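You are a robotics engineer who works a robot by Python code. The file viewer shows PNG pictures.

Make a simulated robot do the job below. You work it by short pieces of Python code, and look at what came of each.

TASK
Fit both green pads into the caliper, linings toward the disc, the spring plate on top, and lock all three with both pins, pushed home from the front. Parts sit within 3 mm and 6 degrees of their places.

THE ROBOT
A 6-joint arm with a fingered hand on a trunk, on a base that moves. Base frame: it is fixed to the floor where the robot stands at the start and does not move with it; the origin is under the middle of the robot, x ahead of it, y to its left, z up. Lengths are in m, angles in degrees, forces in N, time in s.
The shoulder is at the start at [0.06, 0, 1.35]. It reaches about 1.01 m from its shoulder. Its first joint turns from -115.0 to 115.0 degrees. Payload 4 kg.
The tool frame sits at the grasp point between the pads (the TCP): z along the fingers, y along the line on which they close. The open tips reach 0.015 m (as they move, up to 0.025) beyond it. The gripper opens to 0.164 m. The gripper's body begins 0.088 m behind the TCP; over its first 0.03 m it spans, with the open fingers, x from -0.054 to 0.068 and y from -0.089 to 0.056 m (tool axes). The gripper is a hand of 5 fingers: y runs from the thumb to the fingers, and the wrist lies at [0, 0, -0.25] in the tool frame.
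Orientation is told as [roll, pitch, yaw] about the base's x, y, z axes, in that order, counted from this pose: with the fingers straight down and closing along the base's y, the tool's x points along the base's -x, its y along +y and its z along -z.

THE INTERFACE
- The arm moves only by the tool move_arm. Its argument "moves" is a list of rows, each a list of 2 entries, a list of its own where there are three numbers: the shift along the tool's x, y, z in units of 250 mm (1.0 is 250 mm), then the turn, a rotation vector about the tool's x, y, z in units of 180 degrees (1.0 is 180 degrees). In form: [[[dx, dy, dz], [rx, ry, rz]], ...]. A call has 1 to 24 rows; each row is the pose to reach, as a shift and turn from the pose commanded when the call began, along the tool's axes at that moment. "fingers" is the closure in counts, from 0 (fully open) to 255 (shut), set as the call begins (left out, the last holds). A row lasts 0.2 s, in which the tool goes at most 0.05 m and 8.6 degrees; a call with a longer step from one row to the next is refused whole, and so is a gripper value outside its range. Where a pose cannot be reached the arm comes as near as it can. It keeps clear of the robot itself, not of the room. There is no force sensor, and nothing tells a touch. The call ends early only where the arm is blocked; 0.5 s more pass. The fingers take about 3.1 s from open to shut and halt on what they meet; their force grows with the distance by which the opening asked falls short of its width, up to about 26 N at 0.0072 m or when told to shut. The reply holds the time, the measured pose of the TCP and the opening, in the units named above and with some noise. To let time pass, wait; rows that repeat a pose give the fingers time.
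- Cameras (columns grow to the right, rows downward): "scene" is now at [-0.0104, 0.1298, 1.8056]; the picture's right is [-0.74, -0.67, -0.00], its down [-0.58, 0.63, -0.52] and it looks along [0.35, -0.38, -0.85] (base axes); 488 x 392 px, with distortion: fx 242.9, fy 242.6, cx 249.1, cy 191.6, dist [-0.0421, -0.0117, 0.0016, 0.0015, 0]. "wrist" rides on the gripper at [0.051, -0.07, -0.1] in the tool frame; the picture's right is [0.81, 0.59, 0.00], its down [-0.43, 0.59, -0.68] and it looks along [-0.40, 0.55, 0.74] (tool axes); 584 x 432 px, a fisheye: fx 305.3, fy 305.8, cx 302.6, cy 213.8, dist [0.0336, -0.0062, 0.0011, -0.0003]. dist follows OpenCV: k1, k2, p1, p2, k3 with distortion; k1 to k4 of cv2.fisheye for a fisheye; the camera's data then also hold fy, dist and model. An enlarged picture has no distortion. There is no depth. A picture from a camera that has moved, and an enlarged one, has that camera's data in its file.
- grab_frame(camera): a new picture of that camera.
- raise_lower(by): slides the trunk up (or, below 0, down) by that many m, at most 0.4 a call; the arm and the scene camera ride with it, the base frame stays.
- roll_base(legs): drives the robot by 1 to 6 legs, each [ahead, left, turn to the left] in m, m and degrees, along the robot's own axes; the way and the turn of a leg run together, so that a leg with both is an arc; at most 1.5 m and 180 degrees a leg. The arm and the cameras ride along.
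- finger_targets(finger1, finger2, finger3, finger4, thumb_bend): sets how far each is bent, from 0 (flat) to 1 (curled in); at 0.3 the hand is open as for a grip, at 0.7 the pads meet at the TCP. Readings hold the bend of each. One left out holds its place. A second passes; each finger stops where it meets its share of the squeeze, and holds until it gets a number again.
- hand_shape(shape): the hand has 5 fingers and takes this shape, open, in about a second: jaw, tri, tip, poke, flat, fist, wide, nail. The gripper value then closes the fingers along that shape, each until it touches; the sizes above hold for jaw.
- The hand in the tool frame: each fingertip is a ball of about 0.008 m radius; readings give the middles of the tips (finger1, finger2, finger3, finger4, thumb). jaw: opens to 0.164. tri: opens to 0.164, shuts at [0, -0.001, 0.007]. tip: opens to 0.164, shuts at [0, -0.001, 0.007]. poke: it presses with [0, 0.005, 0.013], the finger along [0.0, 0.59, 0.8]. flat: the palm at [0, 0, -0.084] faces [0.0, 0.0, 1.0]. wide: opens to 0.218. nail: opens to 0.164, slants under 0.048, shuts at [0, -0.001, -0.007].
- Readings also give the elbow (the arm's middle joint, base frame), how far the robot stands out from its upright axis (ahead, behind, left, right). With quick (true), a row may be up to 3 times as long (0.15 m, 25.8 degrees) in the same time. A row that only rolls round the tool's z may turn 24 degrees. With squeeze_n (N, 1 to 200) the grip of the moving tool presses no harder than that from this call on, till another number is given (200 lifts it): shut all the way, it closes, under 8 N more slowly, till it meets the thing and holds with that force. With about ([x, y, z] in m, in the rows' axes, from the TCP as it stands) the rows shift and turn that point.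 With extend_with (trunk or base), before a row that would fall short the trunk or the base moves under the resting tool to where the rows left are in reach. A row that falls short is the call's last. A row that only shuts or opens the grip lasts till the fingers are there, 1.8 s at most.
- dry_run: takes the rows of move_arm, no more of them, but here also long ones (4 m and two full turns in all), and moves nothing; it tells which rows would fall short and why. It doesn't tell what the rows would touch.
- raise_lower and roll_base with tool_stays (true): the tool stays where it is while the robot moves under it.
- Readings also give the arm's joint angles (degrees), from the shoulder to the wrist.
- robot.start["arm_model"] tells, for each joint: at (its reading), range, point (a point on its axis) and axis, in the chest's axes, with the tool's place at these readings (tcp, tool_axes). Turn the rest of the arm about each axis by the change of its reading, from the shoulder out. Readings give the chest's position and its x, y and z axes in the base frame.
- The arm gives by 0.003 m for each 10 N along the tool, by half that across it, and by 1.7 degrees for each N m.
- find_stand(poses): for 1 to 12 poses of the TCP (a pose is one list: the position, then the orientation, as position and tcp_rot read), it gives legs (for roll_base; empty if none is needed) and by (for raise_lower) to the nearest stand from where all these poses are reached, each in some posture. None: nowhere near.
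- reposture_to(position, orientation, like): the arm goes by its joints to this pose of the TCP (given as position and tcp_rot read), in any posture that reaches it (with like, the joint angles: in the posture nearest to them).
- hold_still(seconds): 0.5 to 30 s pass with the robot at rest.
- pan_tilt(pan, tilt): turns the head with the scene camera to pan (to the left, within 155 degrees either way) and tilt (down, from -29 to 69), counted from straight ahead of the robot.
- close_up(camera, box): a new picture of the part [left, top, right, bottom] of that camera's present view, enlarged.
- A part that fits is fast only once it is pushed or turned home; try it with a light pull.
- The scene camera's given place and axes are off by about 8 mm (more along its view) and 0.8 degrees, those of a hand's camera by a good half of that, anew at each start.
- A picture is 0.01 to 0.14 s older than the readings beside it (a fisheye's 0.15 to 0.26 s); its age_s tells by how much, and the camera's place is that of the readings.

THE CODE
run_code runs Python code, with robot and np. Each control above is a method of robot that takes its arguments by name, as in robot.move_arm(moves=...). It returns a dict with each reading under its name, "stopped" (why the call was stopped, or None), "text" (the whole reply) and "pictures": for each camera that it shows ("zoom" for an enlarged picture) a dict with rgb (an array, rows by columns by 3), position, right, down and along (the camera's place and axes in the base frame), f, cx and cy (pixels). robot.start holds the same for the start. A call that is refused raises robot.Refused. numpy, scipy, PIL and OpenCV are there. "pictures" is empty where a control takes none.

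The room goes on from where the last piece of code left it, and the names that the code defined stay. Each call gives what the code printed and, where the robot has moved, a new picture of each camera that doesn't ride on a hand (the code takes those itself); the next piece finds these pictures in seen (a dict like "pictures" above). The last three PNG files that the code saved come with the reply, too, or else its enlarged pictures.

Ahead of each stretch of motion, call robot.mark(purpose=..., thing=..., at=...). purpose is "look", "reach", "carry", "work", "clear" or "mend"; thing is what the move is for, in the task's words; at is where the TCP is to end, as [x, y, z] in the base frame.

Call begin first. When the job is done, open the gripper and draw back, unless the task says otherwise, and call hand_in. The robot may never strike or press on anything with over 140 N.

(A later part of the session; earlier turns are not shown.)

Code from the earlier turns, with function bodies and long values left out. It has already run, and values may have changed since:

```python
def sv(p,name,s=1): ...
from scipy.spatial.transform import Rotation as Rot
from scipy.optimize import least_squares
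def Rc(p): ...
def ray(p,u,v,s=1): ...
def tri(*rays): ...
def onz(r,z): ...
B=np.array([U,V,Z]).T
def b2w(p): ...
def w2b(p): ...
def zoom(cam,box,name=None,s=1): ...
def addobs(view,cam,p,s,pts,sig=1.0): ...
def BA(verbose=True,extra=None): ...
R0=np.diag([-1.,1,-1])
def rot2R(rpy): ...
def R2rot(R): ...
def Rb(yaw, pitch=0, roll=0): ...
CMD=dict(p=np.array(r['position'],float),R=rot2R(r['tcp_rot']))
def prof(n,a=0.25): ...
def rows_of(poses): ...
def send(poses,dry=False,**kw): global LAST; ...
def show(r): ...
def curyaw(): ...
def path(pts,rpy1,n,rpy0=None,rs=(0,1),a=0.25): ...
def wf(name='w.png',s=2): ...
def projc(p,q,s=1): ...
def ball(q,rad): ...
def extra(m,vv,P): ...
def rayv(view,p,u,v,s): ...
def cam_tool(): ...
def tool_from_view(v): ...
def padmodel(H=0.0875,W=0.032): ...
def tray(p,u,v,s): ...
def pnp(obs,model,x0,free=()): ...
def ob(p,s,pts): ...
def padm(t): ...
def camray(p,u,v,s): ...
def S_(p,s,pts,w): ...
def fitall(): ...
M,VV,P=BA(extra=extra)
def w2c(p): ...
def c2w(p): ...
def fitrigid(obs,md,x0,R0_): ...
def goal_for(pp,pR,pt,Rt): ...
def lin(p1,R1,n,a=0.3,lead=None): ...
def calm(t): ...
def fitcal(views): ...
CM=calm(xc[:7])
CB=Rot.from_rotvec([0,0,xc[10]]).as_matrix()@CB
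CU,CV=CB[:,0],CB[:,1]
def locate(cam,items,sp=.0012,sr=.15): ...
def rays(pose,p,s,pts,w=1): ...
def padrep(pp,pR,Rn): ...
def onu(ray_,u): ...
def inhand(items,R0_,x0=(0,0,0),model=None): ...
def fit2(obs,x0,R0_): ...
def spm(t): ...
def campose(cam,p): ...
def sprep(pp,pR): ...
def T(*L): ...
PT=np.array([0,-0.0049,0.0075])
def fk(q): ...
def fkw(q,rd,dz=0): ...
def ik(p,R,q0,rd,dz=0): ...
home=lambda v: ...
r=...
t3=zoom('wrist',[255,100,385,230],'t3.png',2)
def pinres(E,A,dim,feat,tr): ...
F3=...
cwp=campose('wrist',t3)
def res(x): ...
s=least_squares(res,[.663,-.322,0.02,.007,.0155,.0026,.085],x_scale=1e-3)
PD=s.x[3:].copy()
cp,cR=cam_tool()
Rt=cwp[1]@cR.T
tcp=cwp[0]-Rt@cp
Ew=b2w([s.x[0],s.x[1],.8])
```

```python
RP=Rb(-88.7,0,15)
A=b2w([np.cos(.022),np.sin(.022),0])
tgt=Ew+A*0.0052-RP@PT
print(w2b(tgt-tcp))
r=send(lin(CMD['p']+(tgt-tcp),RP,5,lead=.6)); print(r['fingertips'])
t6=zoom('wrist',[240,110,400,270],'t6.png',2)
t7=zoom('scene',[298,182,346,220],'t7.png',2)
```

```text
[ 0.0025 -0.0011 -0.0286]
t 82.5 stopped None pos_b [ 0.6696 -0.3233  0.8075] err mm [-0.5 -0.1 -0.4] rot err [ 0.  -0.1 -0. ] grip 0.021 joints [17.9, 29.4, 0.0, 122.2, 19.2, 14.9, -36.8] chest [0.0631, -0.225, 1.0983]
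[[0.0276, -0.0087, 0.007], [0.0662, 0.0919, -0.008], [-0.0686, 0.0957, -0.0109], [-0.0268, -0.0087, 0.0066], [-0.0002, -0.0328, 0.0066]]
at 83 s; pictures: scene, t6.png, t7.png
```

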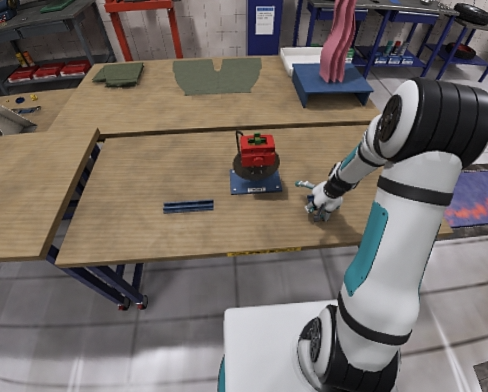

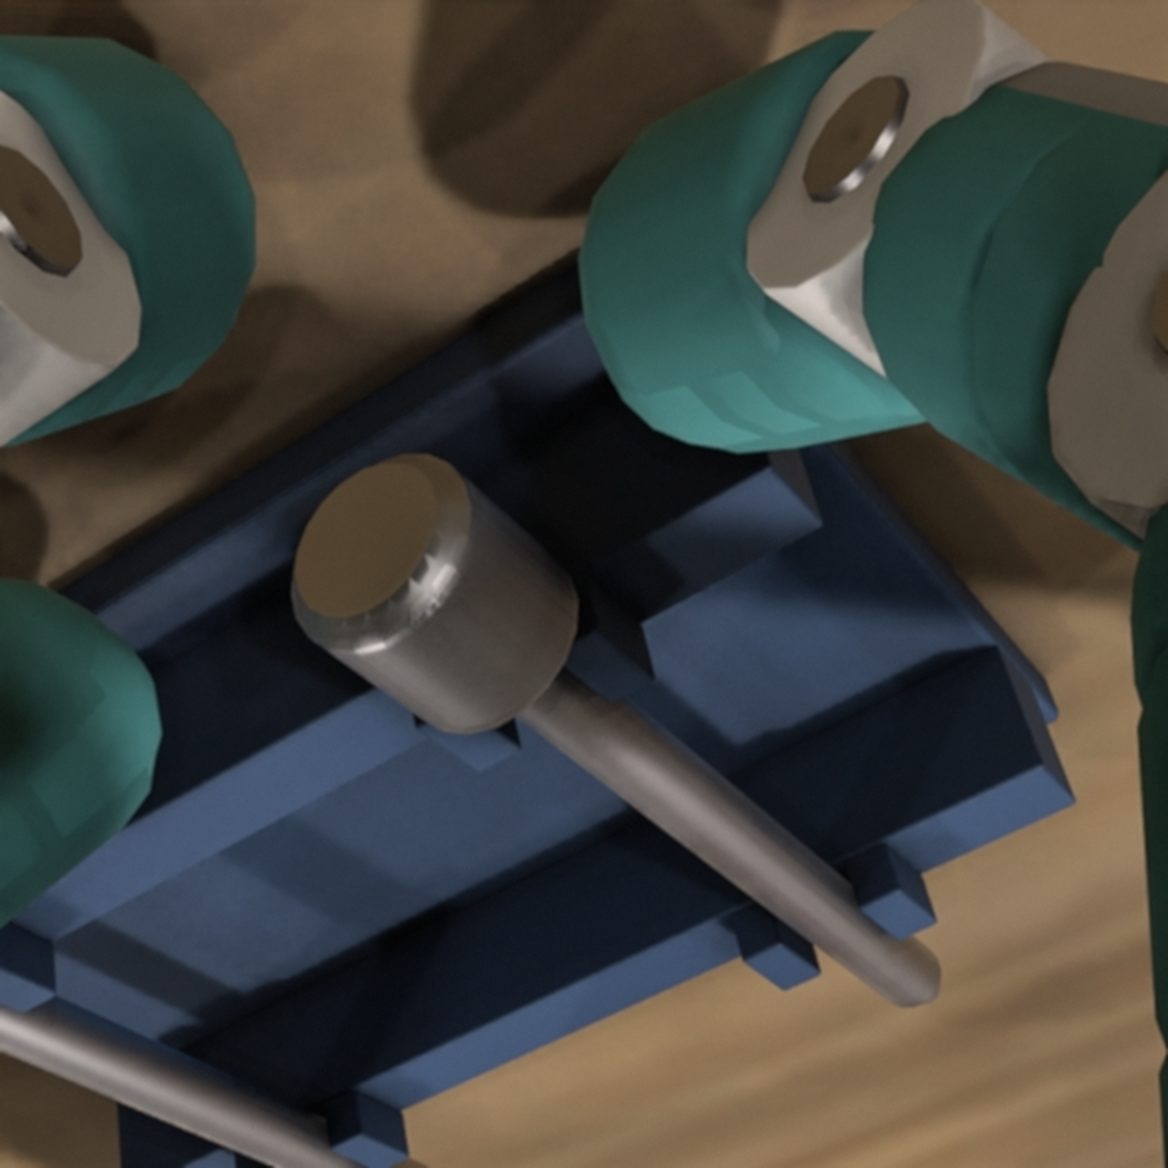

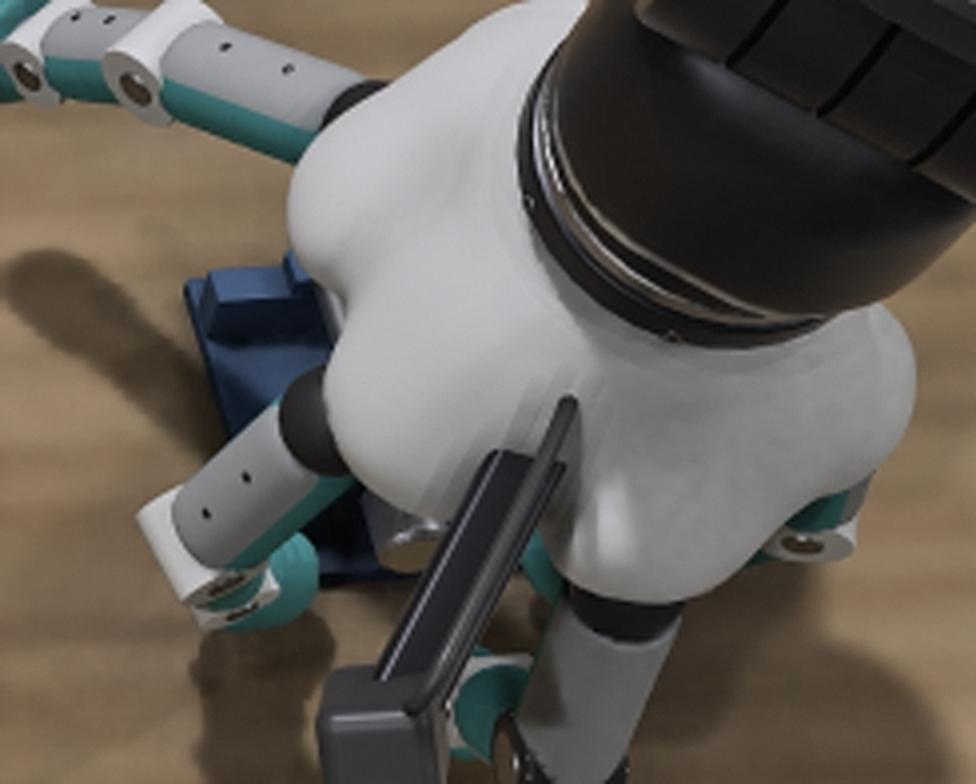

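```python
def fitpin(p,s,feat,prior=None,dim=None):
    dim=PD if dim is None else dim
    def unp(x): 
        A=np.array([np.sin(x[3]),np.cos(x[3])*np.cos(x[4]),np.cos(x[3])*np.sin(x[4])]);return x[:3],A
    def res(x):
        E,A=unp(x);o=pinres(E,A,dim,feat,lambda u,v:tray(p,u,v,s))
        return np.r_[o,prior(E,A,x) if prior else []]
    z=least_squares(res,[0,-.01,.006,0,np.radians(15)],x_scale=1e-3);E,A=unp(z.x)
    print('end',E*1e3,'yaw,pitch',np.degrees(z.x[3:]),'at 5mm',(E+A*.0052)*1e3,'tip',(E+A*dim[3])*1e3,'rms',np.sqrt(np.mean(z.fun**2)).round(3))
    return E,A
F6=dict(end=[(366,535)],head=[(310,638),(370,684),(428,724),(470,481),(520,531),(570,583)],rim=[(579,606),(563,667),(520,714),(465,734)],shaft=[(524,720),(700,855),(880,992),(570,674),(750,807),(915,941)],tip=[(930,1003),(942,980)])
E,A=fitpin(t6,2,F6)
E,A=fitpin(t6,2,F6,prior=lambda E,A,x:[(x[4]-np.radians(15))*100,x[3]*100])
```

```text
end [  0.8122 -10.0195   5.1469] yaw,pitch [ 0.3968 14.8488] at 5mm [ 0.8482 -4.9933  6.4795] tip [ 1.4184 74.5917 27.5793] rms 0.243
end [  1.2577 -10.5768   4.3378] yaw,pitch [ 0.1394 15.0485] at 5mm [ 1.2704 -5.5551  5.6879] tip [ 1.4707 73.9575 27.0654] rms 0.245
at 83 s; pictures: none, as the robot has not moved
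```

```python
r=robot.finger_targets(finger1=0.72,finger4=0.72); print(r['fingertips'],r['bend'])
t8=zoom('wrist',[240,110,400,270],'t8.png',2)
```

```text
[[0.0128, -0.0022, 0.0083], [0.0662, 0.0919, -0.008], [-0.0686, 0.0957, -0.0109], [-0.0131, -0.0029, 0.0083], [0.0005, -0.0322, 0.007]] [0.67, 0.11, 0.0, 0.67, 0.58]
at 84 s; pictures: scene, t8.png
```

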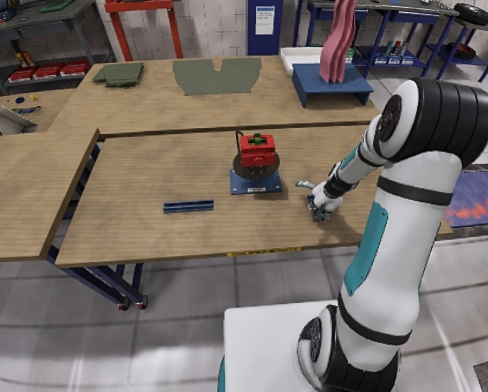

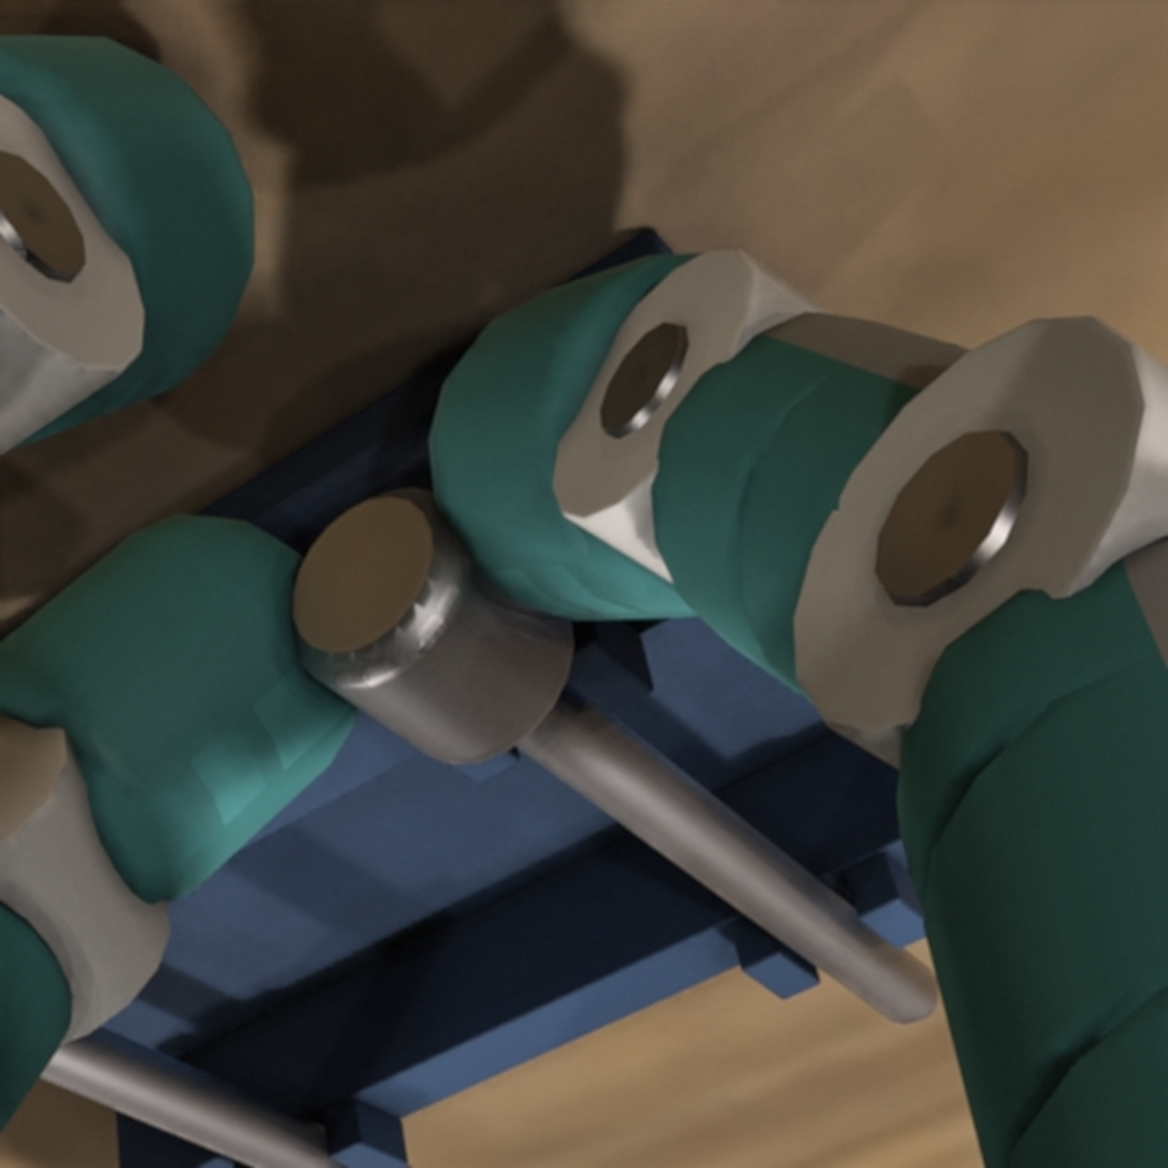

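```python
robot.mark(purpose='carry',thing='first pin',at=[float(x) for x in c2w([-0.014-0.009,0.0212,-0.0128])-RP@PT])
r=send(lin(CMD['p']+[0,0,0.02],RP,4)); print(r['fingertips'],r['bend'])
t9=zoom('wrist',[240,110,400,270],'t9.png',2)
```

```text
t 85.1 stopped None pos_b [ 0.6704 -0.3228  0.828 ] err mm [0.3 0.4 0.1] rot err [ 0.  -0.1 -0. ] grip 0.0177 joints [17.9, 26.6, 0.0, 122.5, 16.5, 17.2, -33.9] chest [0.0631, -0.2249, 1.0983]
[[0.0128, -0.0022, 0.0083], [0.0662, 0.0919, -0.008], [-0.0686, 0.0957, -0.0109], [-0.013, -0.0032, 0.0089], [0.0005, -0.0322, 0.007]] [0.67, 0.11, 0.0, 0.67, 0.58]
at 85 s; pictures: scene, t9.png
```

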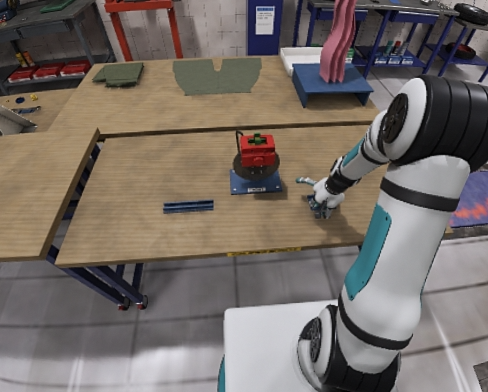

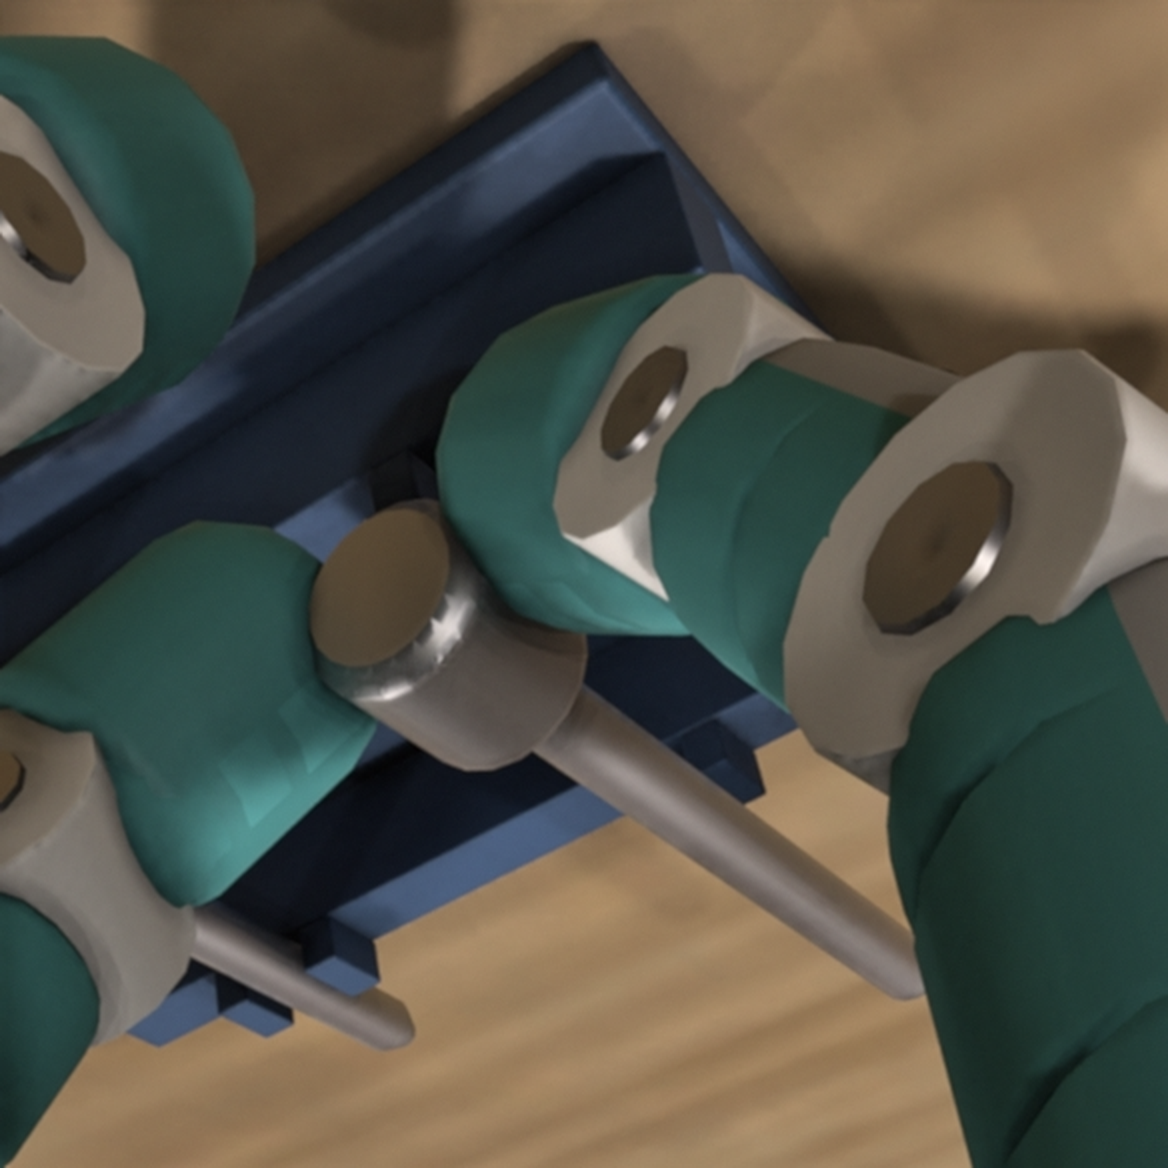

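```python
F8=dict(end=[(364,575)],head=[(315,676),(380,720),(440,757)],rim=[(573,645),(562,690),(520,742),(465,764)],shaft=[(520,749),(700,880),(880,1012),(585,705),(750,827),(915,955)],tip=[(925,1021),(937,998)])
F9=dict(end=[(380,588)],head=[(335,691),(395,730),(450,764)],rim=[(587,655),(577,700),(535,750),(480,772)],shaft=[(538,754),(700,864),(880,988),(588,688),(750,808),(905,927)],tip=[(912,999)])
pri=lambda E,A,x:[((E+A*.006)[0]+.0001)/.0004*.2]
for p,F in ((t8,F8),(t9,F9)):
    E,A=fitpin(p,2,F); E,A=fitpin(p,2,F,prior=pri)
t10=zoom('scene',[298,175,346,213],'t10.png',2)
```

```text
end [-0.9076 -7.9165  5.259 ] yaw,pitch [ 0.7199 14.8811] at 5mm [-0.8423 -2.8913  6.5943] tip [ 0.1922 76.6774 27.7377] rms 0.215
end [-0.276  -8.7997  4.0372] yaw,pitch [ 0.5098 15.1428] at 5mm [-0.2298 -3.7804  5.3955] tip [ 0.5028 75.694  26.9031] rms 0.212
end [ 1.7081 -9.7986  0.6738] yaw,pitch [ 0.0764 17.76  ] at 5mm [ 1.715  -4.8464  2.26  ] tip [ 1.8248 73.5661 27.3751] rms 0.215
end [ 0.1662 -7.5927  3.6855] yaw,pitch [ 0.5777 17.1612] at 5mm [ 0.2186 -2.6245  5.2197] tip [ 1.0487 76.0423 29.5127] rms 0.228
at 85 s; pictures: t10.png
```

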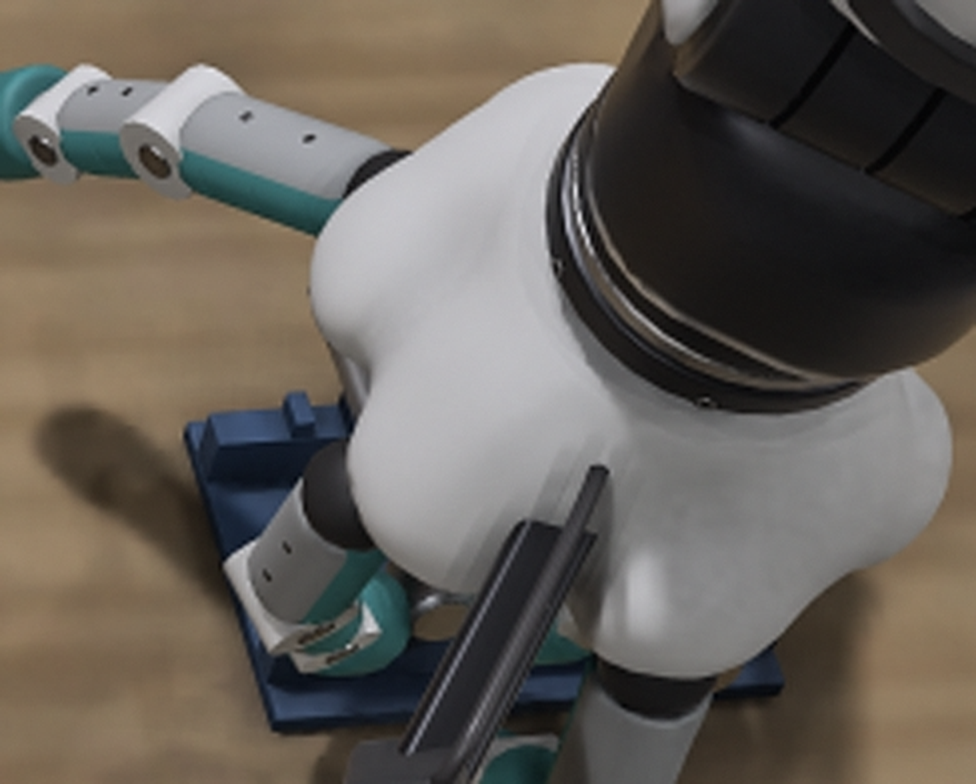

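```python
def pinpose(E,A,tip_c,roll=0):
    """tool pose that lays the held pin along the holes' axis with its tip at tip_c (caliper frame)"""
    ex=np.array([1.,0,0]);ex=ex-A*(A@ex);ex/=np.linalg.norm(ex)
    Ft=np.array([A,ex,np.cross(A,ex)]).T
    Fw=Rot.from_rotvec(CU*np.radians(roll)).as_matrix()@np.array([CU,CV,np.cross(CU,CV)]).T
    R=Fw@Ft.T; return c2w(tip_c)-R@(E+A*PD[3]),R
HL=np.array([-0.01397,0.02116,-0.0128]);HR=HL*[1,-1,1]
p1,R1=pinpose(E,A,HL+[-0.010,0,0]); e=Rot.from_matrix(B.T@R1@R0.T).as_euler('xyz',degrees=True);h=w2b(p1);print(h,e)
c=w2b(CMD['p'])
ps=path([[c[0]-.005,c[1],0.94],[0.655,-0.25,1.02],[0.655,h[1]-.01,1.02],h],e,15,a=0.3)
def boxd(q,lo,hi): return np.linalg.norm(np.maximum(np.maximum(np.array(lo)-q,q-np.array(hi)),0))
def clear(q):
    q=w2c(q);return min(boxd(q,[-.014,-.058,-.09],[.07,.058,0]),boxd(q,[-.027,-.058,-.09],[0,.058,-.023]),boxd(q,[-.037,-.022,-.08],[0,.022,-.03]),boxd(q,[-.02,-.09,-.21],[.03,.09,-.04]))
print(np.array([[clear(p+R@np.array(f)) for f in ([0.066,0.092,-0.008],[-0.0686,0.0957,-0.011],E+A*PD[3])] for p,R in ps]).T*1e3)
r=send(ps); print(r['fingertips'],r['bend'])
w9=wf()
u1=zoom('wrist',[240,110,400,270],'u1.png',2)
u2=zoom('scene',[220,118,296,178],'u2.png',2.5)
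```

```text
[ 0.6953 -0.0789  0.9974] [ 17.1612   0.     -89.4005]
[[ 72.6432  72.4431  70.8953  66.031   55.7774  44.8396  46.5168  44.4092  48.6928  51.3429  50.1848  45.2032  42.5533  40.8082  39.802 ]
 [202.8296 202.4518 200.4574 194.5252 181.6055 163.0606 143.3123 123.8848 106.4578  89.3019  65.6083  49.7084  40.4442  34.1494  31.9414]
 [136.0112 135.6979 133.8597 128.2719 116.0812  98.0006  76.1052  55.5522  47.7694  34.5582  31.8116  26.1131  18.0397  11.9226   9.97  ]]
t 88.7 stopped None pos_b [ 0.6959 -0.078   0.9953] err mm [ 0.7  0.9 -2.1] rot err [-0.1   0.06 -0.2 ] grip 0.0177 joints [-14.5, 9.2, 0.0, 116.6, -6.9, 37.9, 19.1] chest [0.0618, -0.2246, 1.0986]
[[0.0128, -0.0022, 0.0083], [0.0658, 0.0906, -0.0076], [-0.0686, 0.0957, -0.0109], [-0.013, -0.0032, 0.0089], [0.0005, -0.0322, 0.007]] [0.67, 0.11, 0.0, 0.67, 0.58]
at 89 s; pictures: scene, w.png, u1.png, u2.png
```

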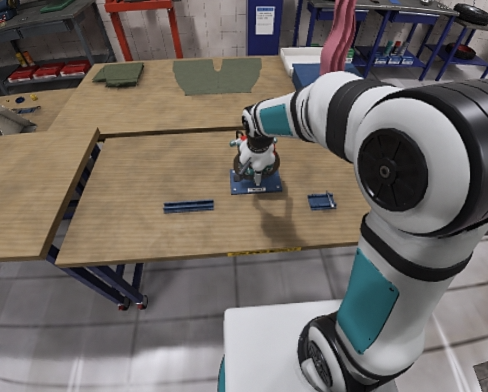

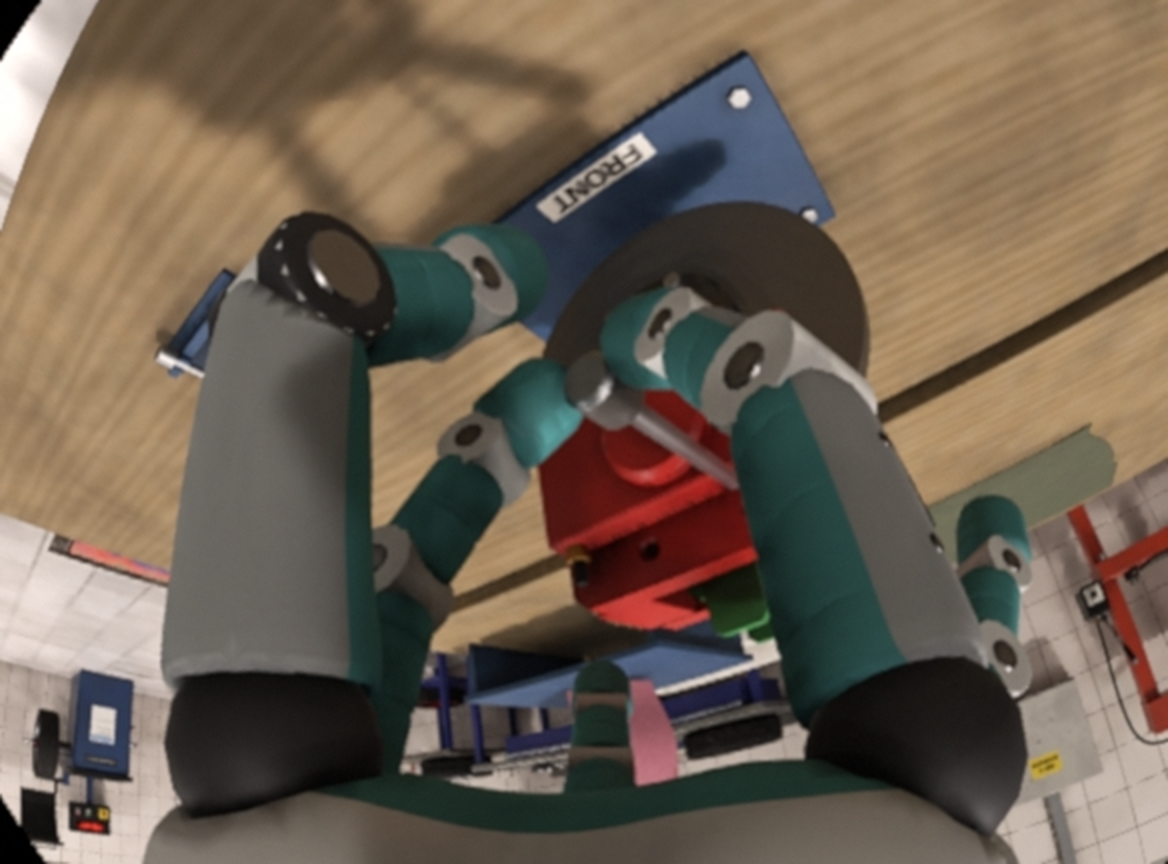

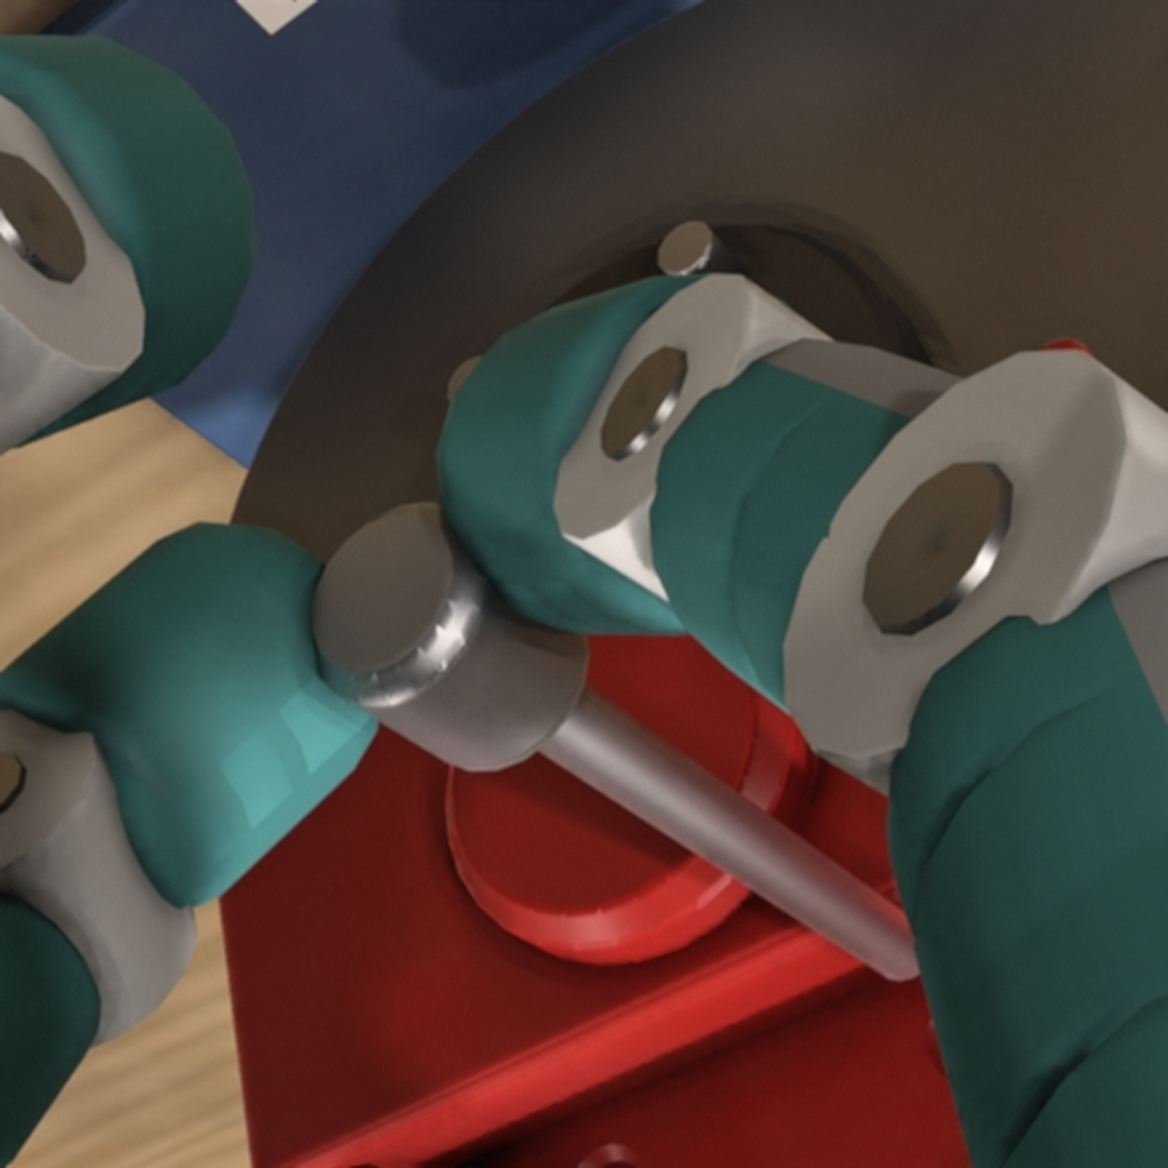

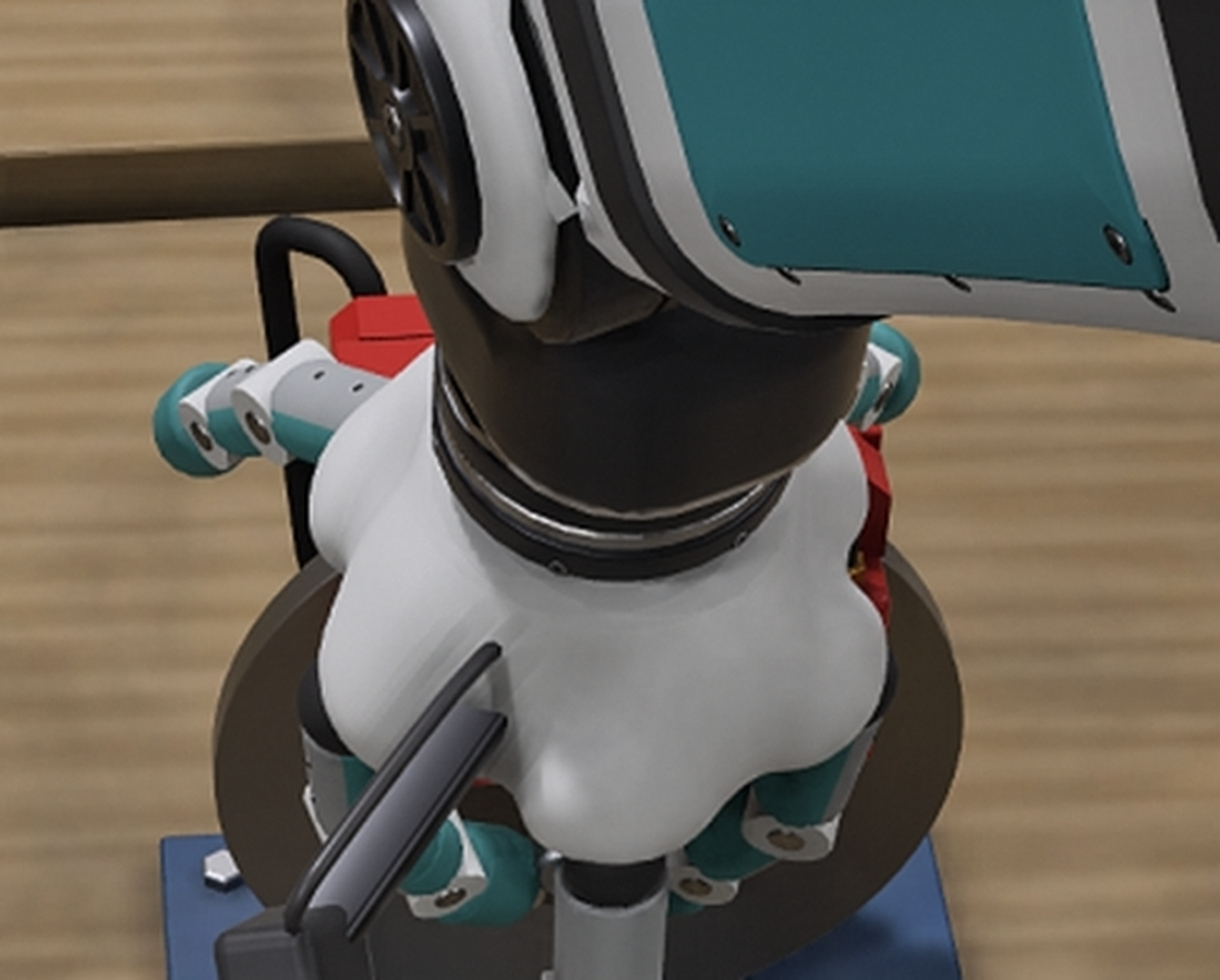

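```python
u3=zoom('wrist',[275,220,395,330],'u3.png',2)
u4=zoom('wrist',[275,165,385,265],'u4.png',2)
```

```text
at 89 s; pictures: u3.png, u4.png
```

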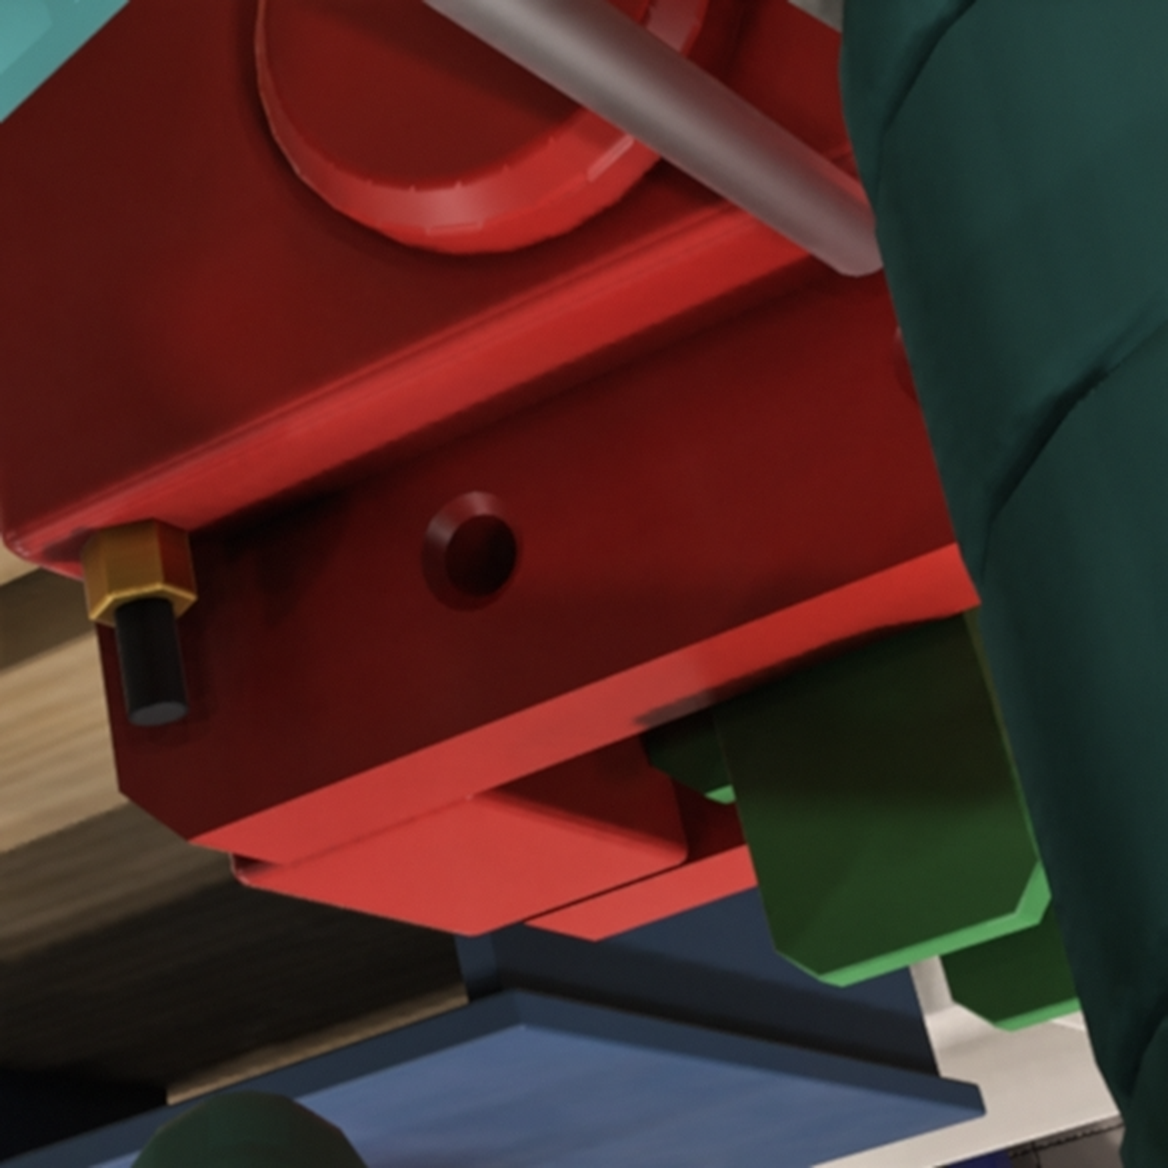

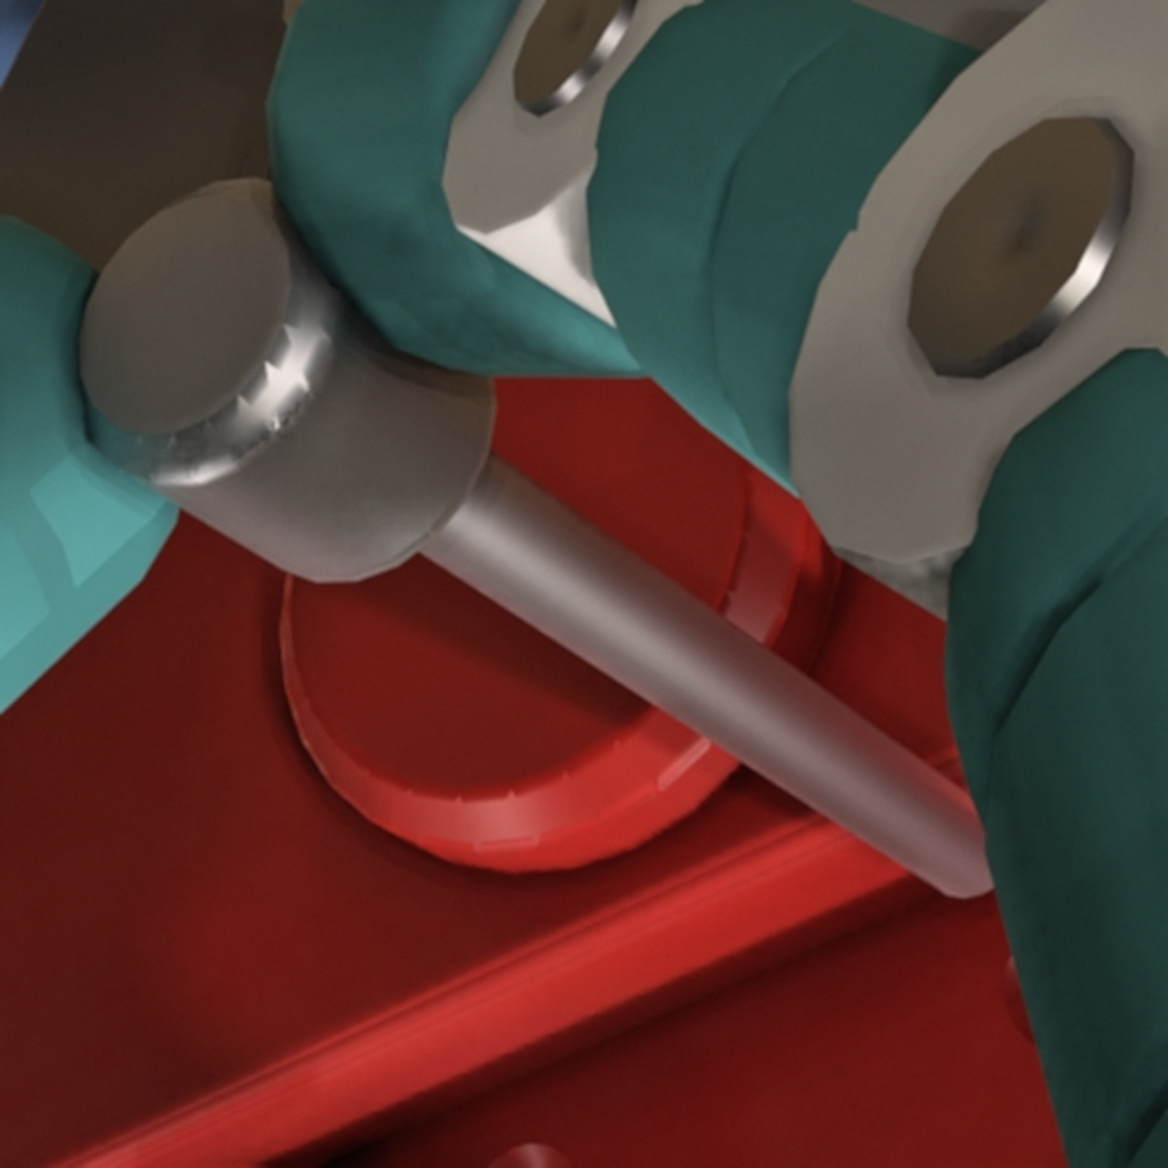

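```python
CM['nip']=np.array([-.02124,-.04807,-.0077]); CM['bFL']=w2c(P['bFL'])
U3=dict(hFR=(471,550),fR1=(189,840),fR0=(121,790),rR1=(597,940),rR2=(526,923),nip=(158,712),hFL=(945,353))
cw=locate('wrist',[(u3,2,U3),(w9,2,dict(bFL=(739,96)))],sp=.002)
cp,cR=cam_tool(); Rt=cw[1]@cR.T; tcp=cw[0]-Rt@cp; print('tcp seen',w2c(tcp)*1e3,'cmd',w2c(CMD['p'])*1e3,np.degrees(CB.T@Rot.from_matrix(Rt@CMD['R'].T).as_rotvec()))
FU=dict(end=[(186,312)],head=[(180,510),(240,544),(295,576)],rim=[(496,410),(485,465),(420,550),(345,583)],shaft=[(425,555),(650,704),(900,864),(497,458),(720,612),(950,783)],tip=[(965,898),(988,891)])
for pr in (None,pri,lambda E,A,x:pri(E,A,x)+[(x[3]-np.radians(.55))/np.radians(.3)*.2]):
    E,A=fitpin(u4,2,FU,prior=pr)
    print('   tip in caliper',w2c(tcp+Rt@(E+A*PD[3]))*1e3,'end',w2c(tcp+Rt@E)*1e3,'dir',np.degrees(CB.T@Rt@A)[1:])
# size of the hole
for q in [(422,552),(519,548),(441,556),(517,552),(478,492),(466,610)]: print(onu((cw[0],cw[1]@camray(u3,*q,2)),-.01397))
```

```text
wrist shift [0.3 1.4 0.2] [ 0.14  0.12 -0.22] res px [2.9 2.  0.4 0.9 1.2 0.8 2.9 2.3]
tcp seen [-105.1697   22.4146   -8.6349] cmd [-105.3412   20.9316   -7.0383] [-0.0911  0.3046 -0.4718]
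end [  2.2315 -10.2303  -0.5741] yaw,pitch [-0.4237 19.859 ] at 5mm [ 2.193  -5.3397  1.1923] tip [ 1.5842 72.0982 29.1618] rms 0.242
   tip in caliper [-27.697   22.5685 -15.6378] end [-115.0844   24.824   -11.056 ] dir [-1.4763 -2.999 ]
end [ 0.2932 -7.4425  3.2184] yaw,pitch [ 0.1889 19.1684] at 5mm [ 0.3103 -2.5309  4.9258] tip [ 0.5818 75.2402 31.9605] rms 0.261
   tip in caliper [-23.8975  21.4934 -17.4033] end [-111.3528   22.8123  -13.8738] dir [-0.8632 -2.3102]
end [ 0.1626 -7.3026  3.4259] yaw,pitch [ 0.3001 19.0804] at 5mm [ 0.1898 -2.3883  5.1257] tip [ 0.6212 75.4236 32.0407] rms 0.258
   tip in caliper [-23.6981  21.5291 -17.427 ] end [-111.1611   22.6779  -14.0316] dir [-0.7519 -2.2224]
[-13.97   -25.388  -14.7722]
[-13.97   -16.8276 -11.8655]
[-13.97   -23.7717 -13.8159]
[-13.97   -17.0781 -11.6227]
[-13.97   -19.2588 -17.6111]
[-13.97   -22.6085  -8.8061]
at 89 s; pictures: none, as the robot has not moved
```

```python
def corr(tcp,Rt,p1,R1):
    D=R1@Rt.T; return CMD['p']+(p1-tcp),D@CMD['R']
p1,R1=pinpose(E,A,HL+[-0.002,0,0.0005]); p1,R1=corr(tcp,Rt,p1,R1); print(CB.T@(p1-CMD['p']))
r=send(lin(p1,R1,4)); print(r['fingertips'],r['bend'])
v3=zoom('wrist',[275,220,395,330],'v3.png',2)
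v4=zoom('wrist',[275,165,385,265],'v4.png',2)
w10=robot.grab_frame(camera='wrist')['pictures']['wrist']
v5z=zoom('wrist',[335,15,405,85],'v5.png',1)
```

```text
[ 0.0074 -0.0014  0.002 ]
t 89.9 stopped None pos_b [ 0.7034 -0.0805  0.9989] err mm [ 0.7 -0.3 -0.5] rot err [-0.18  0.08 -0.05] grip 0.0177 joints [-14.1, 8.8, 0.0, 117.1, -7.5, 35.5, 18.6] chest [0.0618, -0.2246, 1.0986]
[[0.0128, -0.0022, 0.0083], [0.0658, 0.0906, -0.0076], [-0.0686, 0.0957, -0.0109], [-0.013, -0.0032, 0.0089], [0.0005, -0.0322, 0.007]] [0.67, 0.11, 0.0, 0.67, 0.58]
at 90 s; pictures: scene, v3.png, v4.png, v5.png
```

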